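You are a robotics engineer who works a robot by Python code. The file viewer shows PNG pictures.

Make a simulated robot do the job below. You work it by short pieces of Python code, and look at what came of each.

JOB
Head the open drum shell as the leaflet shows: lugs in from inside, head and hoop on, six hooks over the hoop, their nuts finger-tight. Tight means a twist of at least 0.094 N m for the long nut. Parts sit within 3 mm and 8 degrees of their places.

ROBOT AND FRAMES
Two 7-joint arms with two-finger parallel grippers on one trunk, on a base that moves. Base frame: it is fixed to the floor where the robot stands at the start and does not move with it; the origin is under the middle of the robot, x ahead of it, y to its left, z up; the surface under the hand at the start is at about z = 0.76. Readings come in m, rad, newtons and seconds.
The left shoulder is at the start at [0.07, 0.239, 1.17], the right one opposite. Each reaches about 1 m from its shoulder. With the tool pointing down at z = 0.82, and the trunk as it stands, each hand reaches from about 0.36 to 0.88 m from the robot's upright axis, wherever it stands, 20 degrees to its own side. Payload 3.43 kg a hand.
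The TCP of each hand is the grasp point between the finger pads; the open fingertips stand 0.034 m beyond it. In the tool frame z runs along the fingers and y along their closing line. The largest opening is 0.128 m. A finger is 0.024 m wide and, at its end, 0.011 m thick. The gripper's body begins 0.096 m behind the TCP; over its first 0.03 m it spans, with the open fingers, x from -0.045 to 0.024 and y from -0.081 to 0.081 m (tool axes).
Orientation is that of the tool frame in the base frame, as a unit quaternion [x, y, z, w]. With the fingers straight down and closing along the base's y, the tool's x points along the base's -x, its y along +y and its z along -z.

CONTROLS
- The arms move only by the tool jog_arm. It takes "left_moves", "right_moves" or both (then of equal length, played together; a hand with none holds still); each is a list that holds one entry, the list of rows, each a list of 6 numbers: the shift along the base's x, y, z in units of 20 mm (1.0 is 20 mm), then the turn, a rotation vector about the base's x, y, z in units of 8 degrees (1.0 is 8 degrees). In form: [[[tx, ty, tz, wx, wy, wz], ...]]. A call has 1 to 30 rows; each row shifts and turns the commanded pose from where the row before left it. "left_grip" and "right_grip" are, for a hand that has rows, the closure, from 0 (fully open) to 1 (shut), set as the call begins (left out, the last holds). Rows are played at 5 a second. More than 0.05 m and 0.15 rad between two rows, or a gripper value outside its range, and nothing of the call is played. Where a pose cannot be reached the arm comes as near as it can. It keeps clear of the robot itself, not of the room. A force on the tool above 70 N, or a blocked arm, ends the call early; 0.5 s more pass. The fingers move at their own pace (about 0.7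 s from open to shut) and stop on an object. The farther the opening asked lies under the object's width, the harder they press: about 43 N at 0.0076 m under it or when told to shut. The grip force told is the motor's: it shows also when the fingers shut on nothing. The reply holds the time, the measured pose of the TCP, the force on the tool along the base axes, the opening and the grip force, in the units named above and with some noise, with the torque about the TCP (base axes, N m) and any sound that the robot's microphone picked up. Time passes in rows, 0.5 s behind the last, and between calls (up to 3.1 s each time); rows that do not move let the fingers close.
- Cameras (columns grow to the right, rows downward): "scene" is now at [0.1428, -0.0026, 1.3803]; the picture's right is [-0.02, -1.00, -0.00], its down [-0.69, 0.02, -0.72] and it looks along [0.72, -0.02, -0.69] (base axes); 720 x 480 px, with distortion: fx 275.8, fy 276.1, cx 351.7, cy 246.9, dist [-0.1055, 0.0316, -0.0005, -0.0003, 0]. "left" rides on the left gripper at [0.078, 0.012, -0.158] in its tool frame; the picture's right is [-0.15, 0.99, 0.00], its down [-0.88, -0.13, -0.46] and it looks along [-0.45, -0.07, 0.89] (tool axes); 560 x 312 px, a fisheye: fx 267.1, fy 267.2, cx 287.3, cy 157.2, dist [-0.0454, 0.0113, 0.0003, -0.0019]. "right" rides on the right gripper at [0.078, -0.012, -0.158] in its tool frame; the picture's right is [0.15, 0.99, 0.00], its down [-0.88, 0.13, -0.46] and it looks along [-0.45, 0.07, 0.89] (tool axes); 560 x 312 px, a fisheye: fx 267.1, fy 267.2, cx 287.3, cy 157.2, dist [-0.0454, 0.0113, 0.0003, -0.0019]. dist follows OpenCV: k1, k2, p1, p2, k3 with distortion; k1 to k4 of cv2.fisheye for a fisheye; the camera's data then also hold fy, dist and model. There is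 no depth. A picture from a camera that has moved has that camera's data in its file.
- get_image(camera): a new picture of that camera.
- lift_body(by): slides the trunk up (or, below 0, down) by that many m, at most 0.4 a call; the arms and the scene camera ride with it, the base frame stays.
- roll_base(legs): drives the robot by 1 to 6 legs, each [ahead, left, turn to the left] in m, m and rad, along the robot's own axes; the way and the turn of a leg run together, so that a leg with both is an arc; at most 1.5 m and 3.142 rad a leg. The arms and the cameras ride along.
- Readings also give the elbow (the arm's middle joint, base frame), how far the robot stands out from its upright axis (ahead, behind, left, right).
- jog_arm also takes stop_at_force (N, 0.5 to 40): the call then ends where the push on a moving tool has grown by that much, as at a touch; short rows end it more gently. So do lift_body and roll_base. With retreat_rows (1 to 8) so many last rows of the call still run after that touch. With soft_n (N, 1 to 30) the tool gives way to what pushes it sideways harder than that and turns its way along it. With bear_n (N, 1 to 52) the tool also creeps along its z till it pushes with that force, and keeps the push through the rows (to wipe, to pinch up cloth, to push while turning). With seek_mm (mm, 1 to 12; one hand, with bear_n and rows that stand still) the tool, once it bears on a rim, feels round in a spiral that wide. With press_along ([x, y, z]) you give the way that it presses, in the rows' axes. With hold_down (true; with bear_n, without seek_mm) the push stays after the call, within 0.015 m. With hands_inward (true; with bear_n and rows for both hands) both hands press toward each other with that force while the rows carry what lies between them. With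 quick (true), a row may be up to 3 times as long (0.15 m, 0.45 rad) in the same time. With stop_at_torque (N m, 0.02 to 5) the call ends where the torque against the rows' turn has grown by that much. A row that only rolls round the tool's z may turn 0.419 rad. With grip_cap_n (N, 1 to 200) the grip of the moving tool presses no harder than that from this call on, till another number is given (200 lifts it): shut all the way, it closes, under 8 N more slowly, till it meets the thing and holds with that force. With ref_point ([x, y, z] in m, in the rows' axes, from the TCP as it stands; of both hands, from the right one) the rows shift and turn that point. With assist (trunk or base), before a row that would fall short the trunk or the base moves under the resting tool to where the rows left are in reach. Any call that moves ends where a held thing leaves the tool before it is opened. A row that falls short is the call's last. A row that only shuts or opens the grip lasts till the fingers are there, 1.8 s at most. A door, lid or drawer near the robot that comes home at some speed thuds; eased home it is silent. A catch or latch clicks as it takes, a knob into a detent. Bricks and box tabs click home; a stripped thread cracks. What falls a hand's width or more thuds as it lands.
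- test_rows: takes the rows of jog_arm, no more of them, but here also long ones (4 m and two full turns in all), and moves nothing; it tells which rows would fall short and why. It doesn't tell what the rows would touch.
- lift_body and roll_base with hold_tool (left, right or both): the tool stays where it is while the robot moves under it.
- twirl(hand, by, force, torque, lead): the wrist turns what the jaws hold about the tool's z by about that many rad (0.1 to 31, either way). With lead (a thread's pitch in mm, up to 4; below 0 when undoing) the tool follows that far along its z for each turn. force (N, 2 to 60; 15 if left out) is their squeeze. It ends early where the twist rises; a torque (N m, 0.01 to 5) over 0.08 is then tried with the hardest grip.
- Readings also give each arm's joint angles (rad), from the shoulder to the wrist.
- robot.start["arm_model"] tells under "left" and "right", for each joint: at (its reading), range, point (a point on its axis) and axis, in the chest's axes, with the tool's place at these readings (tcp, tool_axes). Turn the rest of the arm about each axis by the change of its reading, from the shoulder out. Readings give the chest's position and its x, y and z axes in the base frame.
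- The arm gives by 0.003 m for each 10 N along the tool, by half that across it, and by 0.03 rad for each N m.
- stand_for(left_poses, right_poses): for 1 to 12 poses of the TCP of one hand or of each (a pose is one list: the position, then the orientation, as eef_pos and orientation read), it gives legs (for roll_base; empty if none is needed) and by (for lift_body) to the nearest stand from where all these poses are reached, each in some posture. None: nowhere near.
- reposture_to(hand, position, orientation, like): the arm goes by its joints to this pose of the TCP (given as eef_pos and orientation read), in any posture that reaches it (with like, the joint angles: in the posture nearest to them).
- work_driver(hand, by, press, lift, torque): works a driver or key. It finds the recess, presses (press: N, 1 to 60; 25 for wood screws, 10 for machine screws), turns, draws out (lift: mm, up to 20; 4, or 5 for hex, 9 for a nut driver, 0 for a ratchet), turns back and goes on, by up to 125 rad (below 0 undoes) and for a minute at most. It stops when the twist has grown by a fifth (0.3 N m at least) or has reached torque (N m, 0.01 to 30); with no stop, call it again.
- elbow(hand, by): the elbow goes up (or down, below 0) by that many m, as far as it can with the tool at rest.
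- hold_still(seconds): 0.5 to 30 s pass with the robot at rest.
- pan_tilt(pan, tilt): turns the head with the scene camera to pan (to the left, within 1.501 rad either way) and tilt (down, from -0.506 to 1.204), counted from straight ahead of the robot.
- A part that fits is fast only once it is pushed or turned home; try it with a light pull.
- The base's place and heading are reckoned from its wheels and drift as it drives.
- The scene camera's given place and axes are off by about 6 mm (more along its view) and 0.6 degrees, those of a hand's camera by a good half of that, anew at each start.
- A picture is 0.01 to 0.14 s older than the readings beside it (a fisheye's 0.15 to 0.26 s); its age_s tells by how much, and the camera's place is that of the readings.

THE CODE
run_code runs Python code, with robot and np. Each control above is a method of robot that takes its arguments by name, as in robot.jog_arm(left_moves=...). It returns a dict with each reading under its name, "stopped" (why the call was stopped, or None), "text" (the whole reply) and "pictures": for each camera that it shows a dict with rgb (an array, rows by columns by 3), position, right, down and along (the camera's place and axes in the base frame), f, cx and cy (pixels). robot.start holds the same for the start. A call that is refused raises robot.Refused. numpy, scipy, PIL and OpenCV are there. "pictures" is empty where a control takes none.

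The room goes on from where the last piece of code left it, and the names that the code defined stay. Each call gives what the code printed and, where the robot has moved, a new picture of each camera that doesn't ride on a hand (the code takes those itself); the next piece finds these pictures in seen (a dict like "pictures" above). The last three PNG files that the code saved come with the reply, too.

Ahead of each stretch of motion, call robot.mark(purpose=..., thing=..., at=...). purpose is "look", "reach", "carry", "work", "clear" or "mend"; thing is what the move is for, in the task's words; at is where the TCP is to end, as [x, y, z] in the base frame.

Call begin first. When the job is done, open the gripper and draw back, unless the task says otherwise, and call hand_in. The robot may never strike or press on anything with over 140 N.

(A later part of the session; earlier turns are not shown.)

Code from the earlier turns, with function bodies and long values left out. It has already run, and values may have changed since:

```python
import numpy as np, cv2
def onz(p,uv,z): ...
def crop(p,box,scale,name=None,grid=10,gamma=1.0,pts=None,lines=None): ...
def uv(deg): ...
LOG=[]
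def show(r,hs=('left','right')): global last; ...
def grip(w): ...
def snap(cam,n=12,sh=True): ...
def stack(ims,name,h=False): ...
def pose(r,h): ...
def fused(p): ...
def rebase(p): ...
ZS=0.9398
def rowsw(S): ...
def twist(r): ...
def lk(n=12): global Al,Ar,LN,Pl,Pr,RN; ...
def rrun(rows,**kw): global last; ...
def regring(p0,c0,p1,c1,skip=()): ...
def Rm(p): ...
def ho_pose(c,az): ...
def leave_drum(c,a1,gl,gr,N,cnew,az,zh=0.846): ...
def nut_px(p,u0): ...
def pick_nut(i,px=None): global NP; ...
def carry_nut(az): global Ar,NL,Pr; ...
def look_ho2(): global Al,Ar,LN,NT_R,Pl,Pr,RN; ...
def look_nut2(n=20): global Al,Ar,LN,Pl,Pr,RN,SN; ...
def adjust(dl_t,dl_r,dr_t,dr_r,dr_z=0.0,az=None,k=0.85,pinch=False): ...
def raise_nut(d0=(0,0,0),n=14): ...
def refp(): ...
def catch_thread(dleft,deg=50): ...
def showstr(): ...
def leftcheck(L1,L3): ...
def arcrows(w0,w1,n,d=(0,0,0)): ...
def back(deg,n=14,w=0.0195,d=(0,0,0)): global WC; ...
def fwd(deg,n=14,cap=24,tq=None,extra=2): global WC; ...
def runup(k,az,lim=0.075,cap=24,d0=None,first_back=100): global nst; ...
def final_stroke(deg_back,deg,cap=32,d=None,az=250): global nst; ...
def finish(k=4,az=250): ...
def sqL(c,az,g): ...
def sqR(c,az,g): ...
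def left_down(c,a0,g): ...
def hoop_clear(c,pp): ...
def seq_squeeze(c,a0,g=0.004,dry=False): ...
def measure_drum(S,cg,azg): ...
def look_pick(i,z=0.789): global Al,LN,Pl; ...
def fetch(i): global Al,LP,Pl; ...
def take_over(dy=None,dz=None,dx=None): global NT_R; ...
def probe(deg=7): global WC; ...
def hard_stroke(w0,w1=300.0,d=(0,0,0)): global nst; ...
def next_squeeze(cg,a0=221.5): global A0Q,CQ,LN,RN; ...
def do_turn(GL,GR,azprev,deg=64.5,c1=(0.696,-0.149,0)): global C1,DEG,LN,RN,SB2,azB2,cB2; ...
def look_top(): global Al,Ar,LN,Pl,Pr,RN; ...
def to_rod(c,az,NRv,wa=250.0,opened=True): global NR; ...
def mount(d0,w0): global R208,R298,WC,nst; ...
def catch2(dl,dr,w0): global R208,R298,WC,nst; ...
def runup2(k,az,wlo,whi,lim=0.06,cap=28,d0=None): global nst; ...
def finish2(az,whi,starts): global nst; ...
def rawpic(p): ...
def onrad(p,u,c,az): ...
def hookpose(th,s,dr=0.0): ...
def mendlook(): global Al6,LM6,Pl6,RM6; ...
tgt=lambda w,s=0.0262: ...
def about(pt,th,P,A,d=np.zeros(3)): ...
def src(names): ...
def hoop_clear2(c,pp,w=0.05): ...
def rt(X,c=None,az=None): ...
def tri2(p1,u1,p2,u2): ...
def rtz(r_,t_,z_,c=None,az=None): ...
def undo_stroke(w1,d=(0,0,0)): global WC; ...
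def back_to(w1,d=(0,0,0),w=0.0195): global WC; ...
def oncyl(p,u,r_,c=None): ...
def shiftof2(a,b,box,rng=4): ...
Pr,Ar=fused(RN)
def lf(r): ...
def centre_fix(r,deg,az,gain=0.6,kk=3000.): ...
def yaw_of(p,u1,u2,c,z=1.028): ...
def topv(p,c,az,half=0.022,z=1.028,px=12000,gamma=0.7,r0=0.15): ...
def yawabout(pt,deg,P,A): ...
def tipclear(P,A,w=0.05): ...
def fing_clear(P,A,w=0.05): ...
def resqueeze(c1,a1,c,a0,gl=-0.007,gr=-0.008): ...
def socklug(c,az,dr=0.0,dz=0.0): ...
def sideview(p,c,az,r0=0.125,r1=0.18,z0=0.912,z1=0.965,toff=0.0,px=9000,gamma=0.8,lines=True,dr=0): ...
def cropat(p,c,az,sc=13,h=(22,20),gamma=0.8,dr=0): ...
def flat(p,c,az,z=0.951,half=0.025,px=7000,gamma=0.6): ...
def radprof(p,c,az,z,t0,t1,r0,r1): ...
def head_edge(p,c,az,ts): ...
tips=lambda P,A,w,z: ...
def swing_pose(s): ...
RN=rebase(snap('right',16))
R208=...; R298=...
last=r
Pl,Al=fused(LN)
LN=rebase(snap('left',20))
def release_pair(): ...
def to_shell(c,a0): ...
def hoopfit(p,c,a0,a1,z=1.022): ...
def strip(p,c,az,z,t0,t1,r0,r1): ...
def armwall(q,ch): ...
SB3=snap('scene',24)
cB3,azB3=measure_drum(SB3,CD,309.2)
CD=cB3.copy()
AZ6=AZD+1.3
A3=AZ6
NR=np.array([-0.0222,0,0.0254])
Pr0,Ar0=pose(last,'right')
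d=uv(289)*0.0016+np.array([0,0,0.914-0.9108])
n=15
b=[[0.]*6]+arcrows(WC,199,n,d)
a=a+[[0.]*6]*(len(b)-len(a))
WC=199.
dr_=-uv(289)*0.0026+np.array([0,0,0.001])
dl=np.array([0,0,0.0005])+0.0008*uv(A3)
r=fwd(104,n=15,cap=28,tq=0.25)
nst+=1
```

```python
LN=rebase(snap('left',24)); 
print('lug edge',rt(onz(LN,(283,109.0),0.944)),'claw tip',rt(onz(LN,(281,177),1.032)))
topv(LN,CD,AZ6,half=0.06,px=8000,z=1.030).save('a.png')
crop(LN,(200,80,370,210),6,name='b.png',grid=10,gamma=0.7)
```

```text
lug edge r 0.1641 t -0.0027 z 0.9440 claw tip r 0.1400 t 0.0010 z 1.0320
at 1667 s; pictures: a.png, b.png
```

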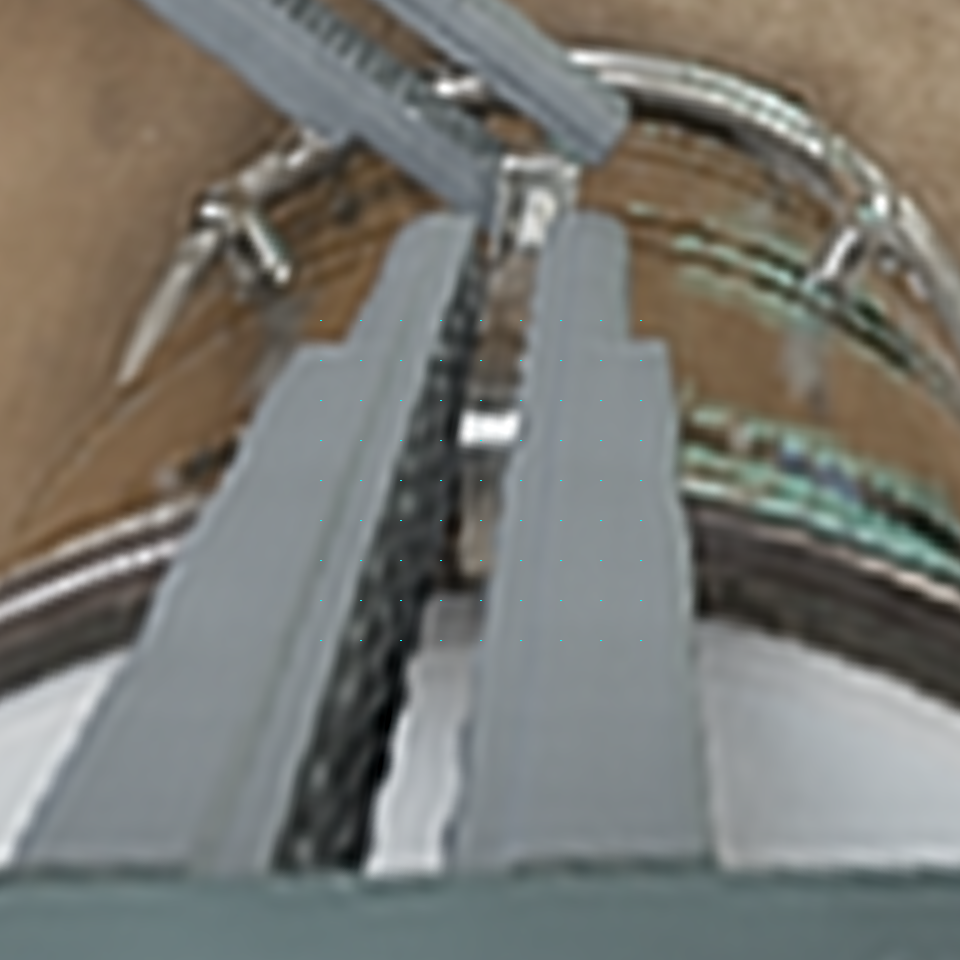

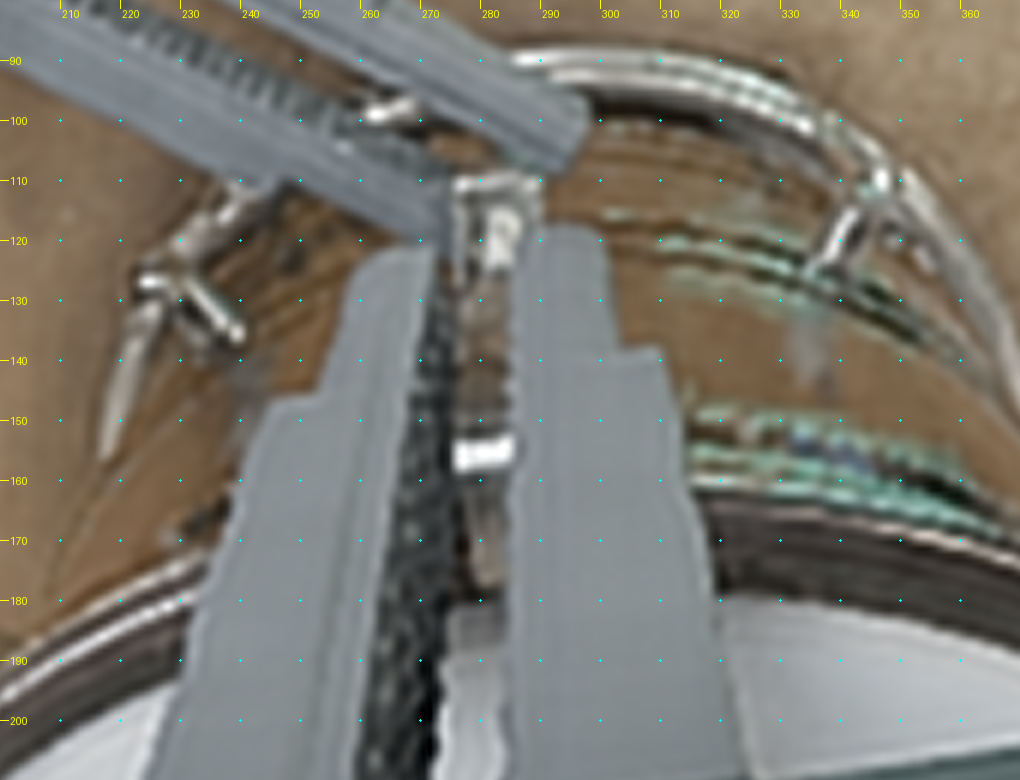

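```python
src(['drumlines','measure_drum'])
print(ZS)
p=R208[-1]
stack([crop(p,(255,125,325,215),9,grid=5,gamma=0.7,lines=socklug(CD,AZ6-0.6,0)),crop(R298[-1],(255,125,325,215),9,grid=5,gamma=0.7,lines=socklug(CD,AZ6-0.6,0))],'a.png',h=True)
```

```text
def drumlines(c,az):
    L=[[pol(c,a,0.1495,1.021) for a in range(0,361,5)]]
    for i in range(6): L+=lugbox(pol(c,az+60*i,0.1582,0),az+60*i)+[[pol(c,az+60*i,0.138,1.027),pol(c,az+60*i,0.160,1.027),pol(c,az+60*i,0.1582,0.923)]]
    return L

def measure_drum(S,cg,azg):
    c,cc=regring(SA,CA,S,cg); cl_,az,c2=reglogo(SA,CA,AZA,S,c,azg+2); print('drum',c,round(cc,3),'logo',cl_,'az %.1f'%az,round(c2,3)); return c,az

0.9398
at 1667 s; pictures: a.png
```

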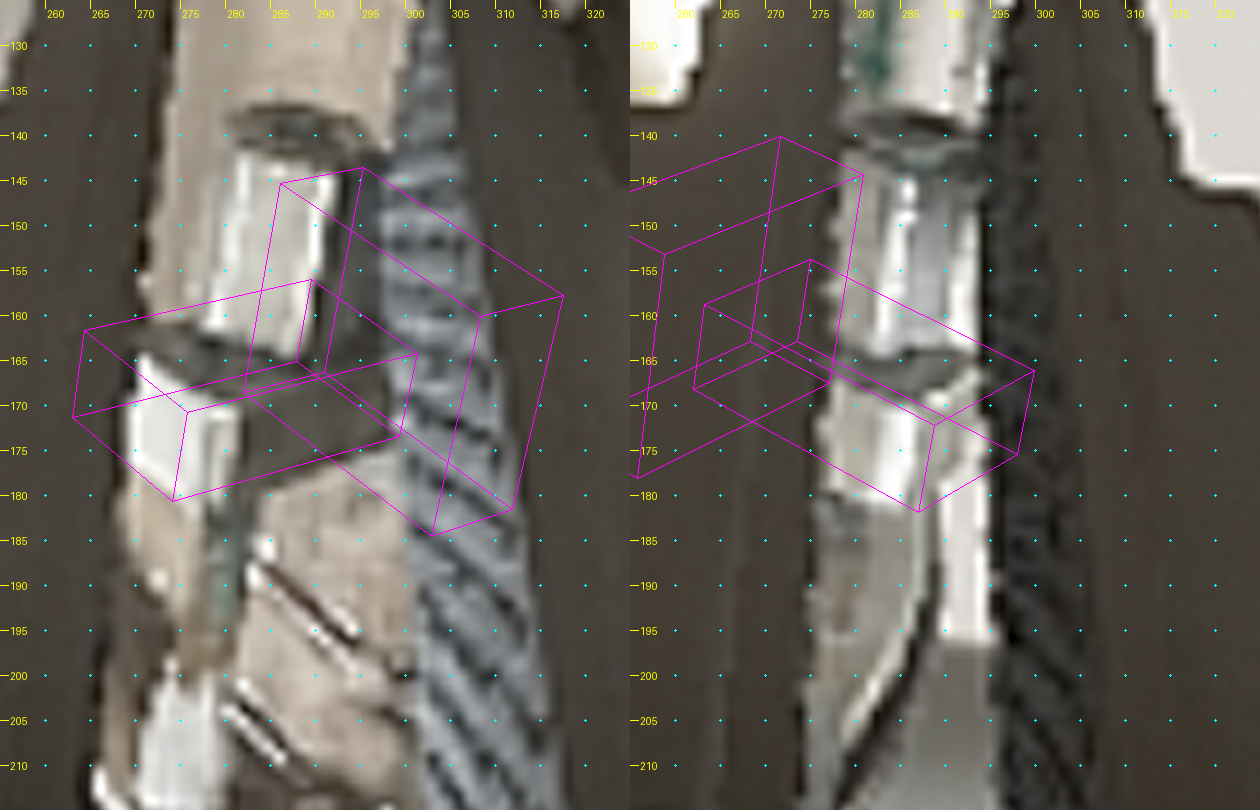

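```python
d=uv(A3)*0.0036-uv(A3+90)*0.0005
robot.mark(purpose='work',thing='lug',at=[float(v) for v in pose(last,'right')[0]+d])
r=rrun(rowsw([d/4]*4)+[[0.]*6]*3); lf(r)
LN=rebase(snap('left',20)); RN=rebase(snap('right',12)); Pl,Al=fused(LN); Pr,Ar=fused(RN); print(rt(Pr+Ar@NR))
stack([crop(LN,(260,95,305,140),16,grid=5,gamma=0.7),crop(RN,(255,125,325,205),9,grid=5,gamma=0.7,lines=socklug(CD,AZ6-0.6,0))],'b.png',h=True)
```

```text
t=1668.6 wa 302.6 nut [ 0.6429 -0.2942  0.9358] w 0.0123 gf 25 twist -0.035 F [4.38, 3.01, 2.06] leftF [0.54, 3.01, 4.69] leftTz -0.01 q6 1.53  
      left r/t/z -3.0 -0.5 4.7 | right -4.3 3.1 2.1 | left at r 0.1625 t -0.0025 z 1.0390
r 0.1572 t -0.0000 z 0.9358
at 1669 s; pictures: scene, b.png
```

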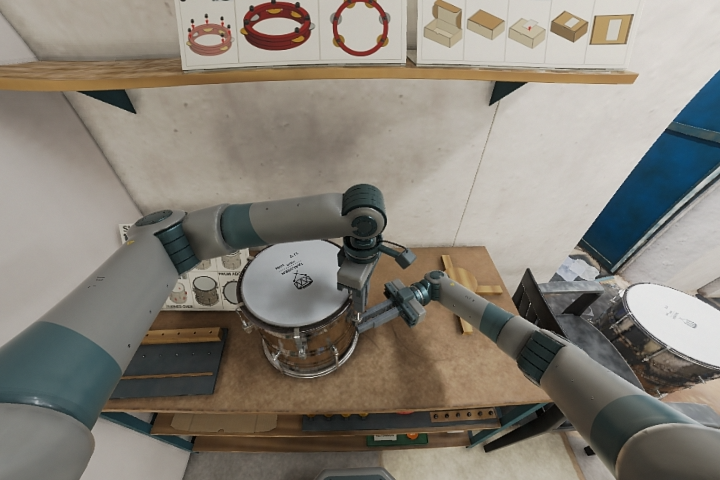

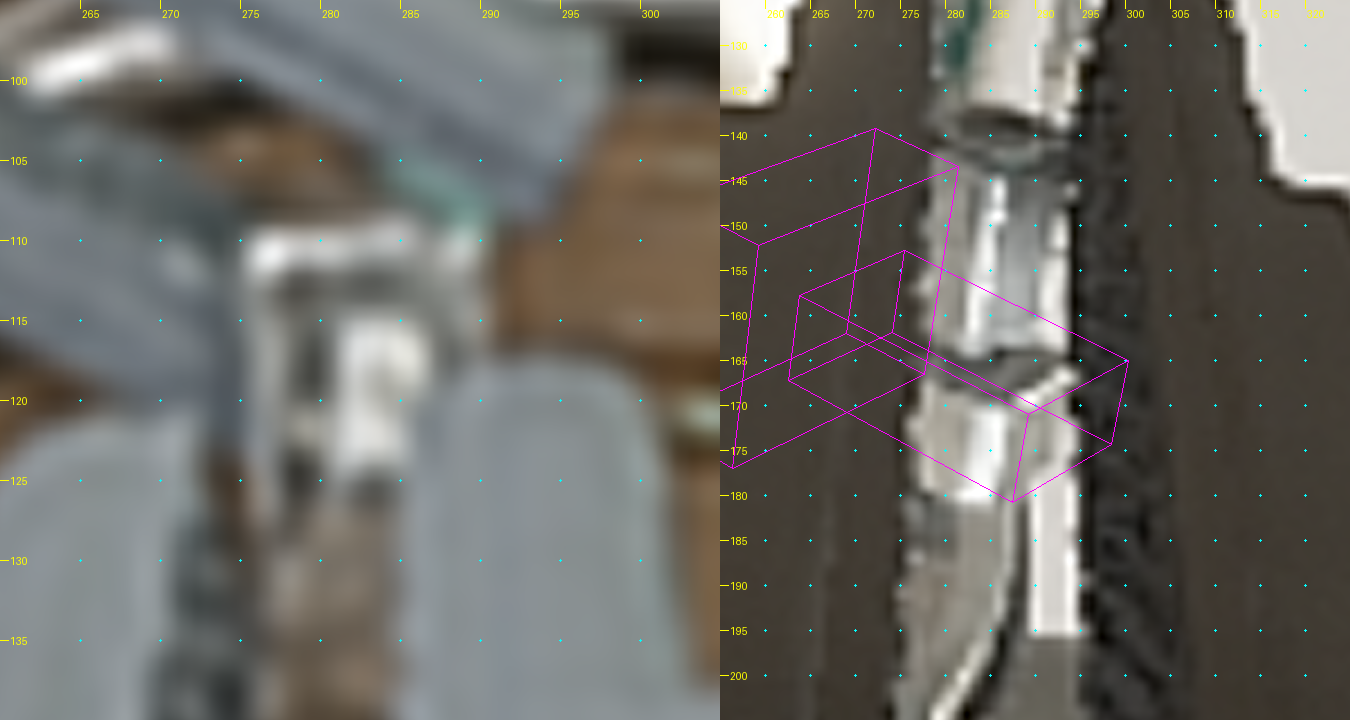

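```python
robot.mark(purpose='work',thing='long nut',at=[float(v) for v in pose(last,'right')[0]])
LL=[]
for i in range(2):
    d=(uv(A3+90)*0.0010) if i==0 else np.zeros(3)
    r=back(104,n=15,w=0.0225,d=d); lf(r); R208.append(rebase(snap('right',8)))
    if r['stopped'] or np.linalg.norm(r['right_ft_force'])>5: print('odd'); break
    r=fwd(104,n=15,cap=28,tq=0.25); nst+=1; lf(r); R298.append(rebase(snap('right',8))); LL.append(rebase(snap('left',12)))
    if r['stopped'] or np.linalg.norm(r['right_mean force'])>8: break
stack([crop(p,(260,95,305,140),11,grid=5,gamma=0.7) for p in LL],'a.png',h=True)
stack([crop(p,(255,125,325,205),7,grid=5,gamma=0.7,lines=socklug(CD,AZ6-0.6,0)) for p in R208[-3:]],'b.png',h=True)
```

```text
t=1673.5 wa 199.0 nut [ 0.6411 -0.2959  0.9353] w 0.0223 gf 0 twist 0.000 F [0.1, -0.4, 0.3] leftF [1.3, 2.4, 4.6] leftTz -0.03 q6 -0.11  
      left r/t/z -2.7 0.4 4.6 | right 0.3 0.2 0.3 | left at r 0.1625 t -0.0026 z 1.0390
t=1677.7 wa 302.9 nut [ 0.6423 -0.2952  0.9348] w 0.0126 gf 23 twist -0.054 F [4.21, 1.22, 0.7] leftF [0.09, 2.45, 4.51] leftTz 0.03 q6 1.52  
      left r/t/z -2.3 -0.7 4.5 | right -2.6 3.6 0.7 | left at r 0.1643 t -0.0020 z 1.0381
t=1682.5 wa 199.2 nut [ 0.6406 -0.2957  0.9348] w 0.0224 gf 0 twist 0.008 F [0.1, 0.1, -0.6] leftF [1.3, 2.9, 3.9] leftTz 0.01 q6 -0.12  
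      left r/t/z -3.2 0.3 3.9 | right -0.1 0.1 -0.6 | left at r 0.1643 t -0.0021 z 1.0381
t=1687.0 wa 302.8 nut [ 0.6426 -0.2957  0.9355] w 0.0116 gf 23 twist -0.041 F [2.99, 1.11, 2.13] leftF [-0.16, 2.69, 3.96] leftTz 0.03 q6 1.52  
      left r/t/z -2.5 -1.1 4.0 | right -2.0 2.4 2.1 | left at r 0.1645 t -0.0020 z 1.0378
at 1687 s; pictures: scene, a.png, b.png
```

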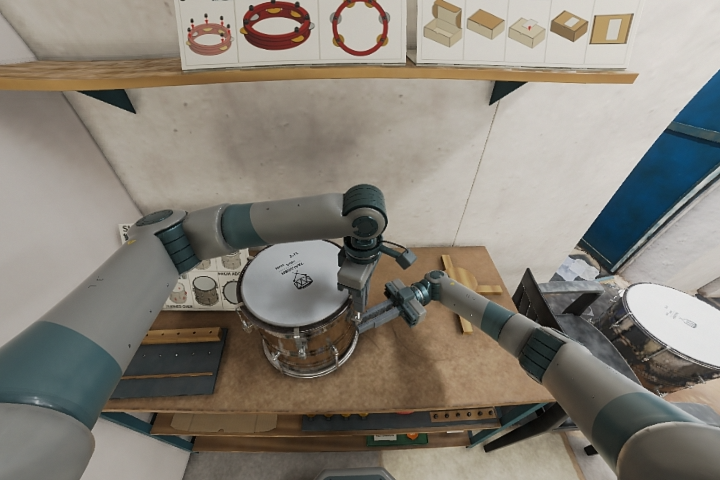

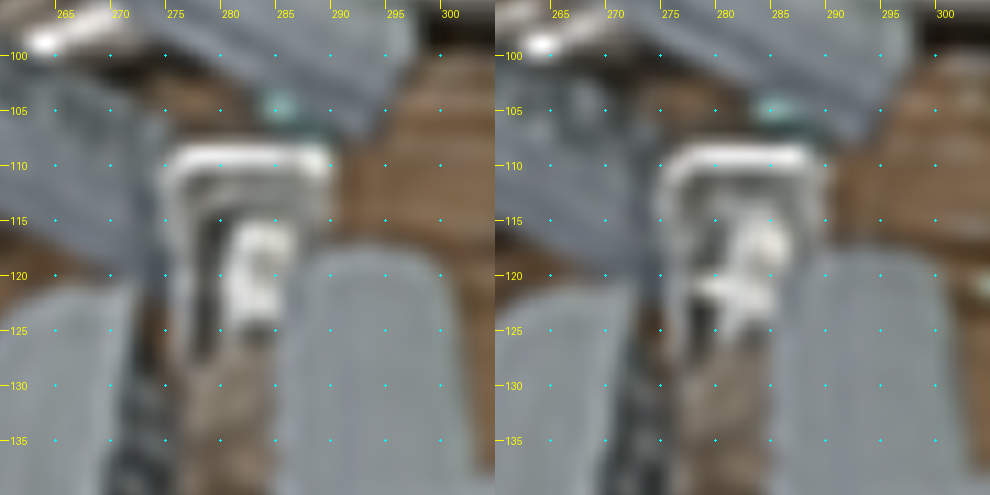

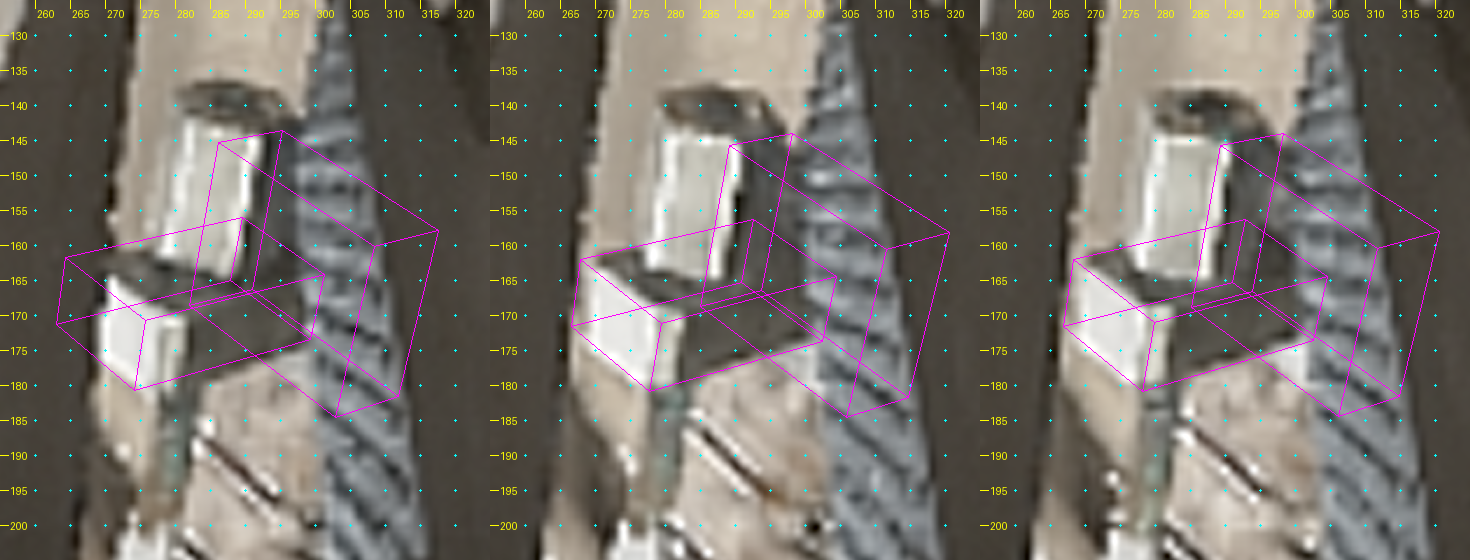

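```python
LN=rebase(snap('left',24)); S3=snap('scene',24)
print('lug edge',rt(onz(LN,(282.5,107.8),0.944)))
c_,cc=regring(SB3,cB3,S3,CD,skip=[(215,330)]); print(c_,cc,cB3,CD,rt(c_))
topv(LN,CD,AZ6,half=0.06,px=8000,z=1.030).save('a.png')
crop(LN,(200,80,370,210),6,name='b.png',grid=10,gamma=0.7)
```

```text
lug edge r 0.1664 t -0.0018 z 0.9440
[ 0.6966 -0.1443  0.    ] 0.8893061525042497 [ 0.6955 -0.1459  0.    ] [ 0.6955 -0.1459  0.    ] r -0.0019 t 0.0005 z 0.0000
at 1687 s; pictures: a.png, b.png
```

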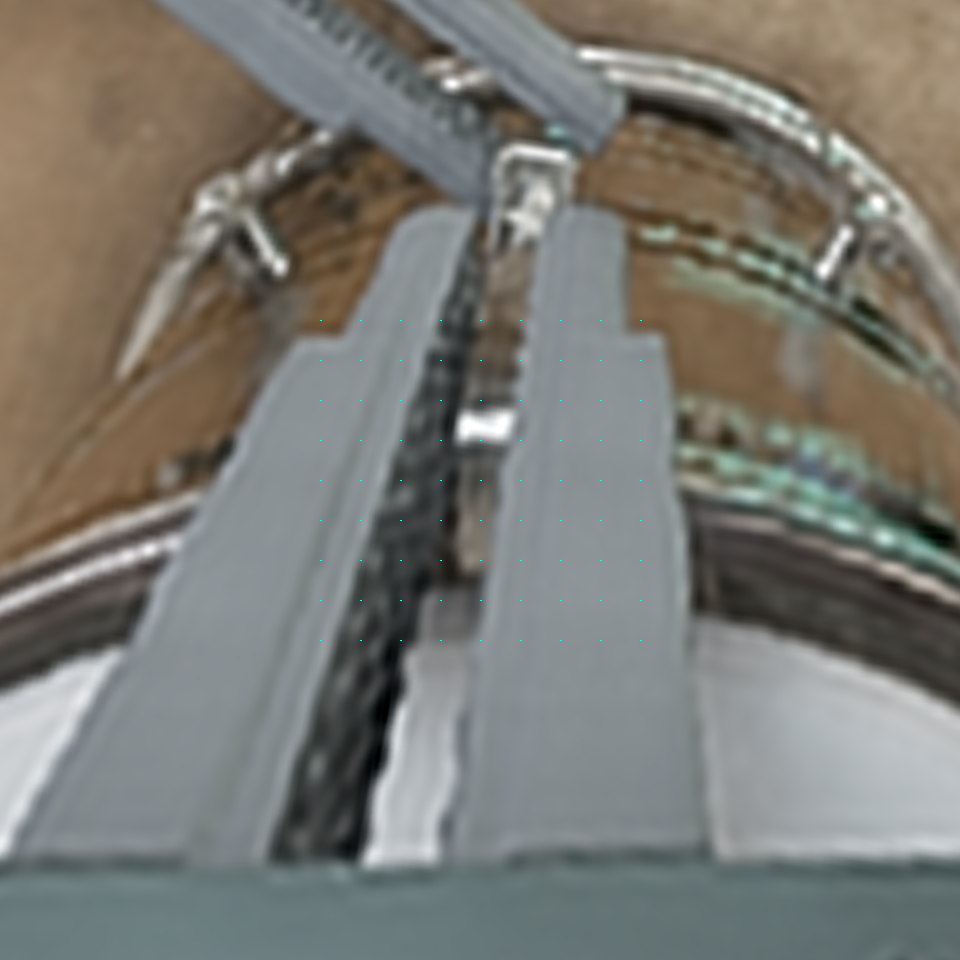

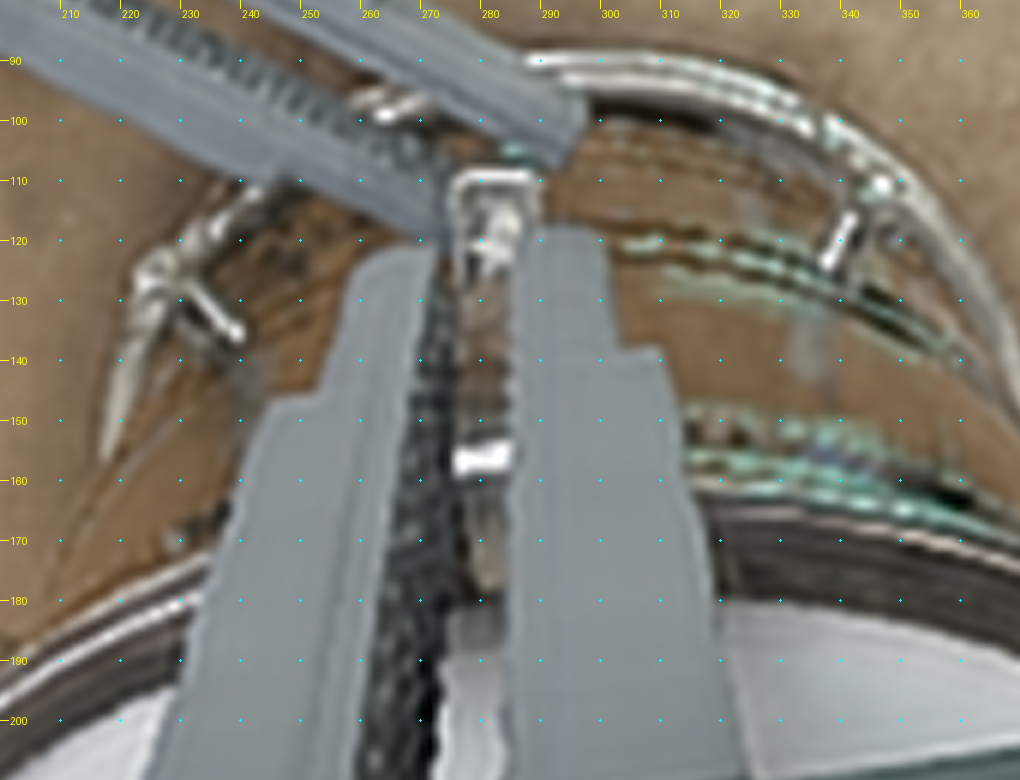

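```python
BIAS=-1.8
def runup3(k,az,wlo,whi,lim=0.06,cap=28,w=0.0215):
    global nst
    for i in range(k):
        d=centre_fix(last,100,az,gain=0.35)
        lag=last['right_gripper_width']>0.0131
        w0=WC-(120-(whi-wlo))-60 if lag else wlo+(WC-whi)
        if lag: print('   lag; start at',w0)
        r=back(WC-w0,n=int((WC-w0)/7.3)+1,d=d,w=w)
        if r['stopped'] or np.linalg.norm(r['right_ft_force'])>4.5: print('odd'); return r
        R208.append(rebase(snap('right',6)))
        r=fwd(whi-w0,n=int((whi-w0)/7.3)+1,cap=cap,tq=0.25); nst+=1; R298.append(rebase(snap('right',6)))
        tw=0.6*twist(r)-0.4*r['left_ft_torque'][2]
        if r['stopped'] or twist(r)<-0.11 or tw<-lim or np.linalg.norm(r['right_mean force'])>6.5: print('halt'); return r
    return r
r=runup3(5,AZ6,199,303,lim=0.085); lf(r); print(nst)
stack([crop(p,(255,125,325,205),5,grid=5,gamma=0.7,lines=socklug(CD,AZ6-0.6,0)) for p in R208[-4:]],'a.png',h=True); lk()
```

```text
t=1691.9 wa 198.7 nut [ 0.6415 -0.295   0.9357] w 0.0216 gf 0 twist 0.003 F [0.4, 0.0, -0.6] leftF [0.8, 3.4, 3.2] leftTz -0.02 q6 -0.11  
t=1696.5 wa 302.8 nut [ 0.6416 -0.2957  0.9356] w 0.0123 gf 24 twist -0.030 F [2.45, 3.45, 2.65] leftF [0.32, 1.85, 2.97] leftTz 0.05 q6 1.51  
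t=1701.4 wa 199.1 nut [ 0.6411 -0.2962  0.9356] w 0.0214 gf 0 twist -0.014 F [0.7, 0.4, -0.7] leftF [0.9, 1.6, 3.8] leftTz 0.00 q6 -0.08  
t=1705.7 wa 302.7 nut [ 0.6414 -0.2944  0.9356] w 0.0121 gf 26 twist -0.035 F [1.27, 0.55, 1.05] leftF [0.45, 2.31, 3.27] leftTz 0.04 q6 1.50  
t=1709.9 wa 198.8 nut [ 0.6409 -0.2946  0.9346] w 0.0212 gf 0 twist -0.035 F [0.0, 0.2, 0.2] leftF [-0.2, 1.4, 2.8] leftTz 0.02 q6 -0.08  
t=1714.4 wa 302.7 nut [ 0.6412 -0.2949  0.9354] w 0.0124 gf 24 twist -0.041 F [1.4, 2.09, 0.66] leftF [0.57, 1.27, 3.0] leftTz 0.00 q6 1.50  
t=1718.4 wa 199.2 nut [ 0.6411 -0.2953  0.9346] w 0.0217 gf 0 twist -0.001 F [0.7, 0.3, 0.8] leftF [1.2, 1.5, 2.3] leftTz -0.01 q6 -0.08  
t=1723.1 wa 302.8 nut [ 0.6419 -0.2957  0.9343] w 0.0126 gf 22 twist -0.036 F [1.49, 1.58, 0.2] leftF [1.29, 0.92, 2.6] leftTz -0.01 q6 1.50  
t=1727.2 wa 199.2 nut [ 0.6418 -0.2941  0.9341] w 0.0214 gf 0 twist -0.014 F [-0.5, 0.0, -0.4] leftF [0.8, 0.8, 2.2] leftTz 0.00 q6 -0.09  
t=1731.8 wa 302.8 nut [ 0.641 -0.295  0.936] w 0.0124 gf 25 twist -0.059 F [1.21, 1.85, 1.68] leftF [0.74, 0.49, 1.15] leftTz -0.02 q6 1.50  
      left r/t/z -0.7 0.5 1.1 | right -2.1 0.5 1.7 | left at r 0.1640 t -0.0016 z 1.0350
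8
at 1732 s; pictures: scene, a.png, b.png
```

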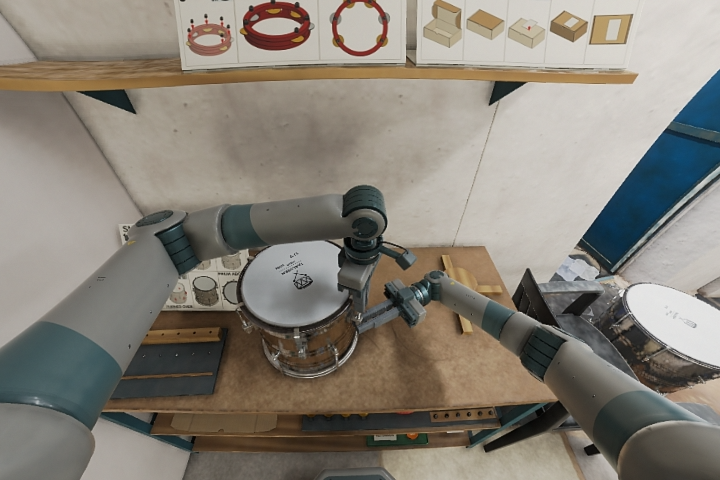

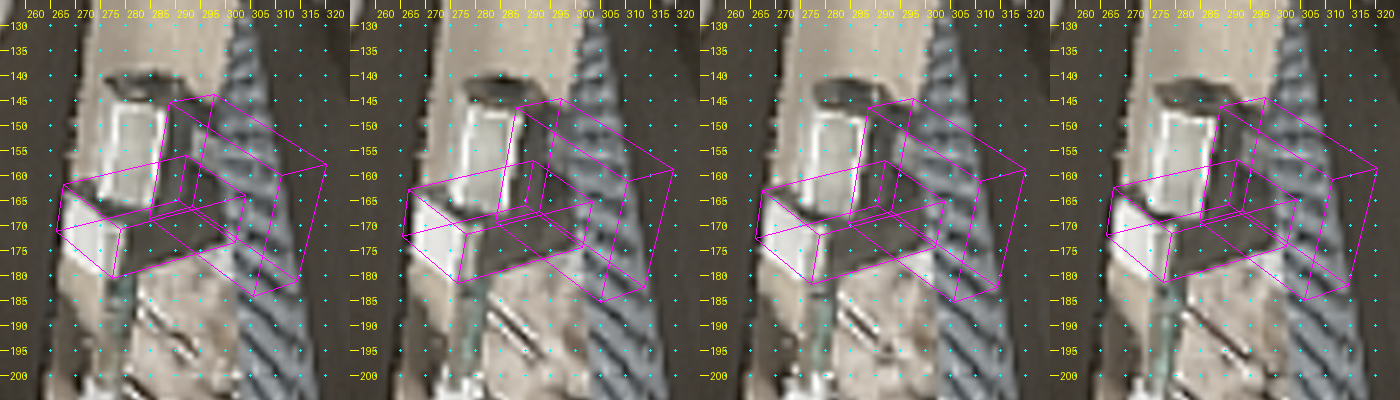

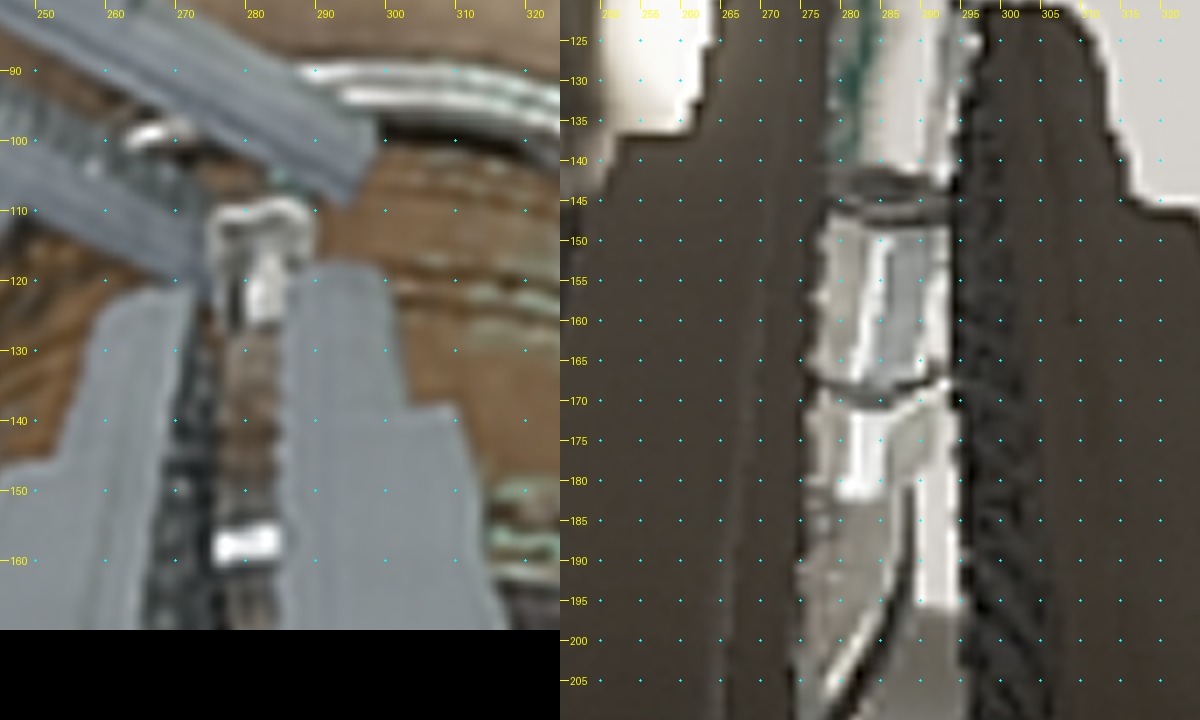

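```python
r=runup3(4,AZ6,199,303,lim=0.085); lf(r); print(nst)
stack([crop(p,(255,125,325,205),5,grid=5,gamma=0.7,lines=socklug(CD,AZ6-0.6,0)) for p in R208[-4:]],'a.png',h=True); lk()
```

```text
t=1735.5 wa 198.7 nut [ 0.6403 -0.2947  0.9351] w 0.0214 gf 0 twist 0.029 F [0.8, 0.3, -0.2] leftF [1.3, -0.2, 1.3] leftTz -0.03 q6 -0.08  
t=1740.1 wa 302.9 nut [ 0.6421 -0.2961  0.9349] w 0.0120 gf 24 twist -0.036 F [2.66, 1.96, 0.73] leftF [0.12, 0.28, 0.37] leftTz 0.00 q6 1.49  {'the right forearm leant on something, up to 30 N': ''}
t=1744.7 wa 199.0 nut [ 0.6416 -0.2952  0.9352] w 0.0212 gf 0 twist -0.026 F [-0.1, -0.2, -0.3] leftF [0.5, 0.9, 1.9] leftTz 0.03 q6 -0.09  
t=1749.3 wa 302.7 nut [ 0.6409 -0.2944  0.9351] w 0.0124 gf 23 twist -0.039 F [1.41, 0.81, 0.89] leftF [0.77, 0.22, 0.62] leftTz 0.03 q6 1.49  
t=1753.4 wa 199.1 nut [ 0.6406 -0.2947  0.9341] w 0.0213 gf 0 twist -0.007 F [0.3, 0.4, 0.5] leftF [1.0, 0.7, 1.8] leftTz 0.02 q6 -0.08  
t=1757.8 wa 302.8 nut [ 0.6428 -0.2951  0.9339] w 0.0121 gf 25 twist -0.021 F [-0.11, 1.57, 0.51] leftF [0.7, 0.45, -0.05] leftTz 0.02 q6 1.50  
t=1761.8 wa 199.1 nut [ 0.6419 -0.2939  0.935 ] w 0.0211 gf 0 twist -0.021 F [0.4, 0.2, -0.1] leftF [2.1, 0.2, -0.1] leftTz 0.02 q6 -0.08  
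t=1766.4 wa 302.6 nut [ 0.6429 -0.2945  0.9355] w 0.0121 gf 25 twist -0.036 F [0.57, 1.61, 1.28] leftF [0.67, 0.06, -0.13] leftTz 0.03 q6 1.49  
      left r/t/z -0.3 0.6 -0.1 | right -1.7 -0.0 1.3 | left at r 0.1644 t -0.0004 z 1.0359
12
at 1766 s; pictures: scene, a.png, b.png
```

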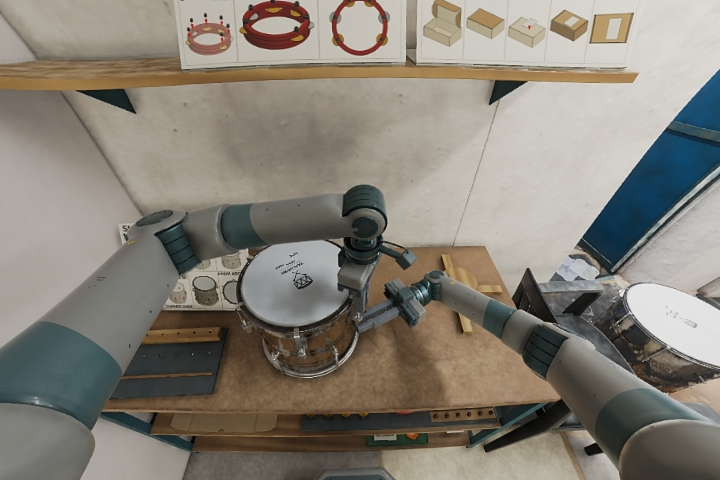

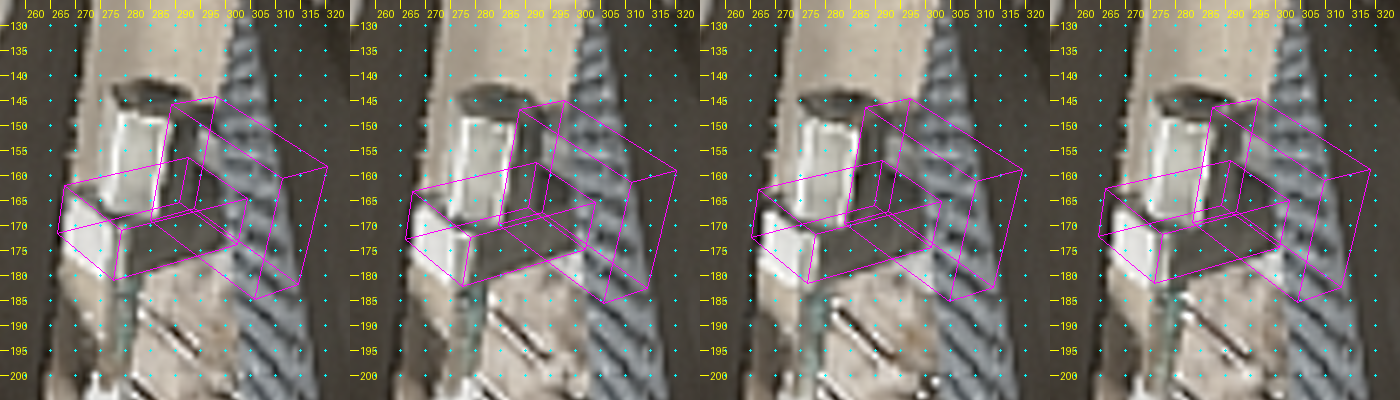

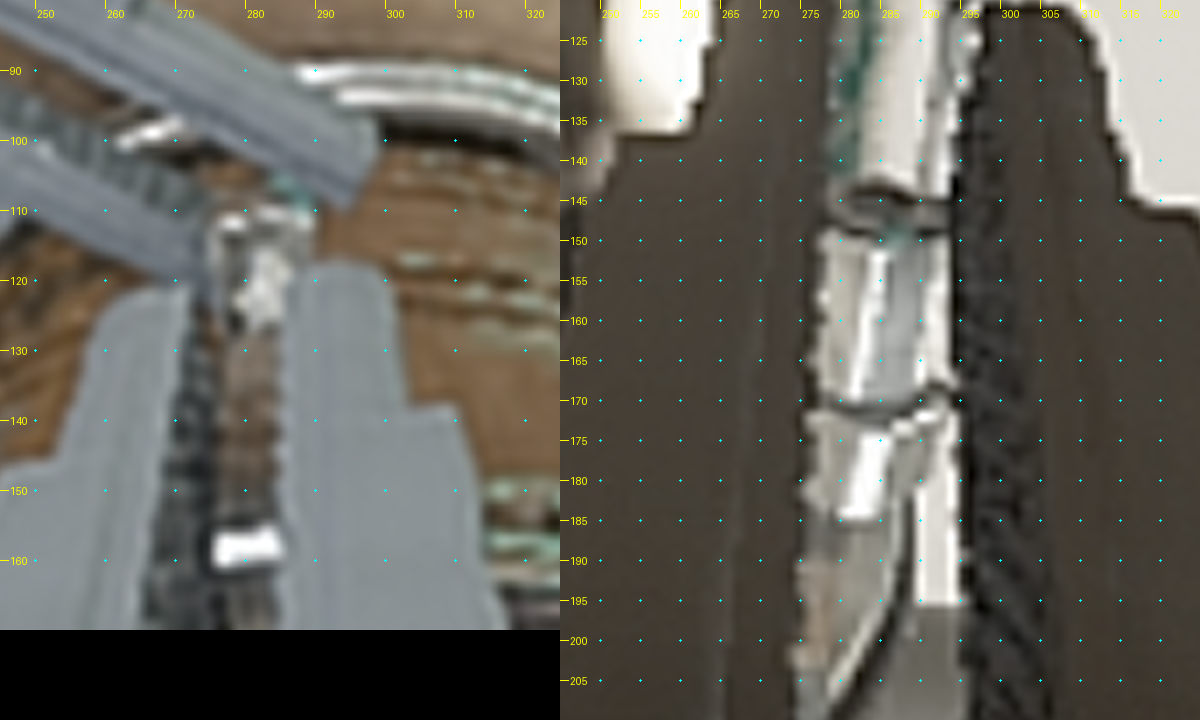

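```python
for r_ in LOG[-26:]:
    P,A=pose(r_,'right'); print(r_['clock'],'wa %.0f'%(np.degrees(np.arctan2(-A[1,2],-A[0,2]))%360),r_['right_elbow'],r_['right_joint angles'],[k for k in r_ if 'leant' in k])
print([ (r_['clock'],k) for r_ in LOG for k in r_ if 'leant' in k])
print([ (r_['clock'],l) for r_ in LOG for l in r_['text'].split('\n') if 'leant' in l])
S4=snap('scene',16)
stack([crop(SB3,(400,220,720,480),2.4,grid=20,gamma=0.6),crop(S4,(400,220,720,480),2.4,grid=20,gamma=0.6)],'a.png',h=True)
```

```text
1662.3 wa 199 [0.0989, -0.5472, 0.927] [-0.358, -0.014, -0.443, 1.96, -1.351, -0.185, 1.178] []
1663.2 wa 199 [0.1036, -0.5473, 0.9259] [-0.36, -0.016, -0.447, 1.962, -1.349, -0.19, 1.171] []
1667.2 wa 303 [0.5066, -0.6758, 1.0336] [0.686, 0.414, -1.004, 1.049, -0.74, 1.534, 1.274] []
1668.6 wa 303 [0.5006, -0.6747, 1.0345] [0.682, 0.419, -1.004, 1.056, -0.738, 1.529, 1.278] []
1673.5 wa 199 [0.0886, -0.5277, 0.9283] [-0.386, -0.063, -0.389, 1.963, -1.302, -0.113, 1.093] []
1677.7 wa 303 [0.5076, -0.676, 1.0369] [0.691, 0.426, -1.025, 1.056, -0.719, 1.525, 1.269] []
1682.5 wa 199 [0.0897, -0.5309, 0.9276] [-0.386, -0.059, -0.393, 1.97, -1.222, -0.119, 1.018] []
1687.0 wa 303 [0.5079, -0.6762, 1.0389] [0.7, 0.428, -1.044, 1.056, -0.707, 1.52, 1.26] []
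1691.9 wa 199 [0.0889, -0.525, 0.9321] [-0.389, -0.073, -0.382, 1.967, -1.218, -0.11, 1.005] []
1696.5 wa 303 [0.5116, -0.6801, 1.0409] [0.71, 0.436, -1.077, 1.058, -0.679, 1.506, 1.25] []
1701.4 wa 199 [0.084, -0.5141, 0.9335] [-0.398, -0.093, -0.363, 1.969, -1.093, -0.08, 0.867] []
1705.7 wa 303 [0.5115, -0.6829, 1.0434] [0.716, 0.438, -1.087, 1.059, -0.674, 1.499, 1.244] []
1709.9 wa 199 [0.0836, -0.5165, 0.9304] [-0.396, -0.099, -0.361, 1.962, -1.161, -0.079, 0.93] []
1714.4 wa 303 [0.5114, -0.6827, 1.0467] [0.719, 0.44, -1.094, 1.061, -0.668, 1.496, 1.243] []
1718.4 wa 199 [0.0858, -0.5181, 0.9309] [-0.396, -0.089, -0.365, 1.969, -1.107, -0.084, 0.887] []
1723.1 wa 303 [0.5106, -0.6812, 1.042] [0.714, 0.436, -1.079, 1.058, -0.682, 1.504, 1.248] []
1727.2 wa 199 [0.084, -0.5203, 0.9296] [-0.393, -0.086, -0.37, 1.97, -1.091, -0.091, 0.869] []
1731.8 wa 303 [0.5135, -0.6801, 1.0436] [0.712, 0.436, -1.079, 1.058, -0.681, 1.504, 1.246] []
1735.5 wa 199 [0.0844, -0.5141, 0.9314] [-0.4, -0.101, -0.358, 1.967, -1.073, -0.079, 0.84] []
1740.1 wa 303 [0.5155, -0.6852, 1.0449] [0.726, 0.445, -1.11, 1.063, -0.656, 1.492, 1.241] ['the right forearm leant on something, up to 30 N']
1744.7 wa 199 [0.0874, -0.5211, 0.9313] [-0.394, -0.089, -0.367, 1.967, -1.126, -0.087, 0.904] []
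1749.3 wa 303 [0.5155, -0.6826, 1.0452] [0.724, 0.442, -1.11, 1.061, -0.654, 1.492, 1.237] []
1753.4 wa 199 [0.0824, -0.5151, 0.9346] [-0.398, -0.098, -0.361, 1.967, -1.077, -0.08, 0.85] []
1757.8 wa 303 [0.5134, -0.6843, 1.044] [0.723, 0.44, -1.103, 1.059, -0.661, 1.496, 1.241] []
1761.8 wa 199 [0.0838, -0.5129, 0.93] [-0.4, -0.101, -0.361, 1.97, -1.047, -0.084, 0.815] []
1766.4 wa 303 [0.5182, -0.6855, 1.0452] [0.728, 0.447, -1.119, 1.066, -0.648, 1.485, 1.237] []
[(1740.1, 'the right forearm leant on something, up to 30 N')]
[(1740.1, 'the right forearm leant on something, up to 30 N')]
at 1766 s; pictures: a.png
```

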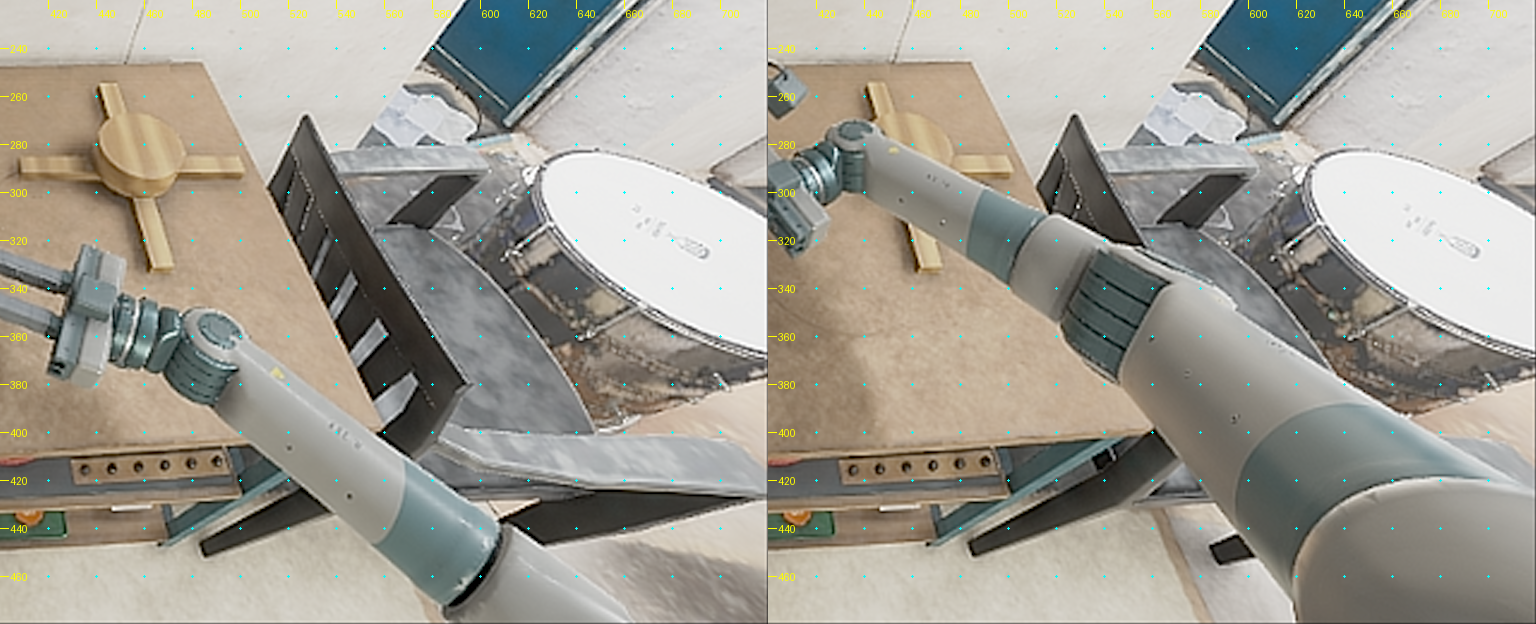

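```python
for z in (0.80,0.85,0.90,0.95):
    print(z,'near corner',onz(S4,(596,379),z),'far',onz(S4,(527,268),z))
print('chair foot',onz(S4,(485,449),0.0))
print([k for k in last if 'chest' in k or 'stand' in k or 'base' in k]); print({k:last[k] for k in last if 'chest' in k or 'stand' in k or 'base' in k})
print(LOG[-7]['text'])
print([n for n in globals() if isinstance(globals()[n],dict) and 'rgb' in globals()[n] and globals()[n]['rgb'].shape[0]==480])
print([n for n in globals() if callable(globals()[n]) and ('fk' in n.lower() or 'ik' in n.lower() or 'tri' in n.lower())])
```

```text
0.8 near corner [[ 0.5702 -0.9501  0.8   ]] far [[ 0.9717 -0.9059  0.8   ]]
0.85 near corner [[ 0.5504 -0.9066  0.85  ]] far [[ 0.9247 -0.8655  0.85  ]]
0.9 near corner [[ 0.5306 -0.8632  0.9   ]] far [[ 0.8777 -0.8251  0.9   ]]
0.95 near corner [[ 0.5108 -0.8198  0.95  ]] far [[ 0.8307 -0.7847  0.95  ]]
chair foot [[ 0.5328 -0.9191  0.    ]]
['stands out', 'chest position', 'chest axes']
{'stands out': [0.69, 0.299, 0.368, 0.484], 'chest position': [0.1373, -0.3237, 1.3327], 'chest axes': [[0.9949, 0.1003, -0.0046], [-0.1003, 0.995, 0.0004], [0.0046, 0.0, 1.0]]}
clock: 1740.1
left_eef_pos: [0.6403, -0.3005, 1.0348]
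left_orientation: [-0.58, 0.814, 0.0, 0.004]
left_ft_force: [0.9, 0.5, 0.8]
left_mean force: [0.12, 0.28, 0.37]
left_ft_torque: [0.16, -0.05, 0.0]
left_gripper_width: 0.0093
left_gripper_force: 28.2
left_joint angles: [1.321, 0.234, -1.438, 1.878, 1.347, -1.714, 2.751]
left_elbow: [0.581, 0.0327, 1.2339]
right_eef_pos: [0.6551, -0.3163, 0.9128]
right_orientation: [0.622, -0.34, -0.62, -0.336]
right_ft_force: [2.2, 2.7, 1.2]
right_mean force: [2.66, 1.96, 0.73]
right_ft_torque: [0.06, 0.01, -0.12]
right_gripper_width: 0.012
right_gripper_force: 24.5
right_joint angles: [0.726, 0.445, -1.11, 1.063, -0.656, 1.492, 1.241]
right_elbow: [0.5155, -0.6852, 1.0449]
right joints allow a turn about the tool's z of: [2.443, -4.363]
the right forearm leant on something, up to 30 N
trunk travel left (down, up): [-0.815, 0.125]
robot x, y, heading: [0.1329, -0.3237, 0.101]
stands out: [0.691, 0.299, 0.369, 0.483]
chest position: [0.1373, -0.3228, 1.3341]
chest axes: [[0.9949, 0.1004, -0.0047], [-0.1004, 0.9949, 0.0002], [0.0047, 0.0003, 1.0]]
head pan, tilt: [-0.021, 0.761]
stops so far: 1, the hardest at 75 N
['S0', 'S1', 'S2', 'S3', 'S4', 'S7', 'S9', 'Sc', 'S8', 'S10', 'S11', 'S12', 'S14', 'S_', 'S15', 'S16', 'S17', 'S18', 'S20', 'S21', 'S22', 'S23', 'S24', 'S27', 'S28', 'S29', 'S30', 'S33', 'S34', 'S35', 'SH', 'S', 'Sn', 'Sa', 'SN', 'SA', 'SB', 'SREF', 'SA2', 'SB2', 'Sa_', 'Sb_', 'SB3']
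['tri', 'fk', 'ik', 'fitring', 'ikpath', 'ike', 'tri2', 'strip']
at 1766 s; pictures: none, as the robot has not moved
```

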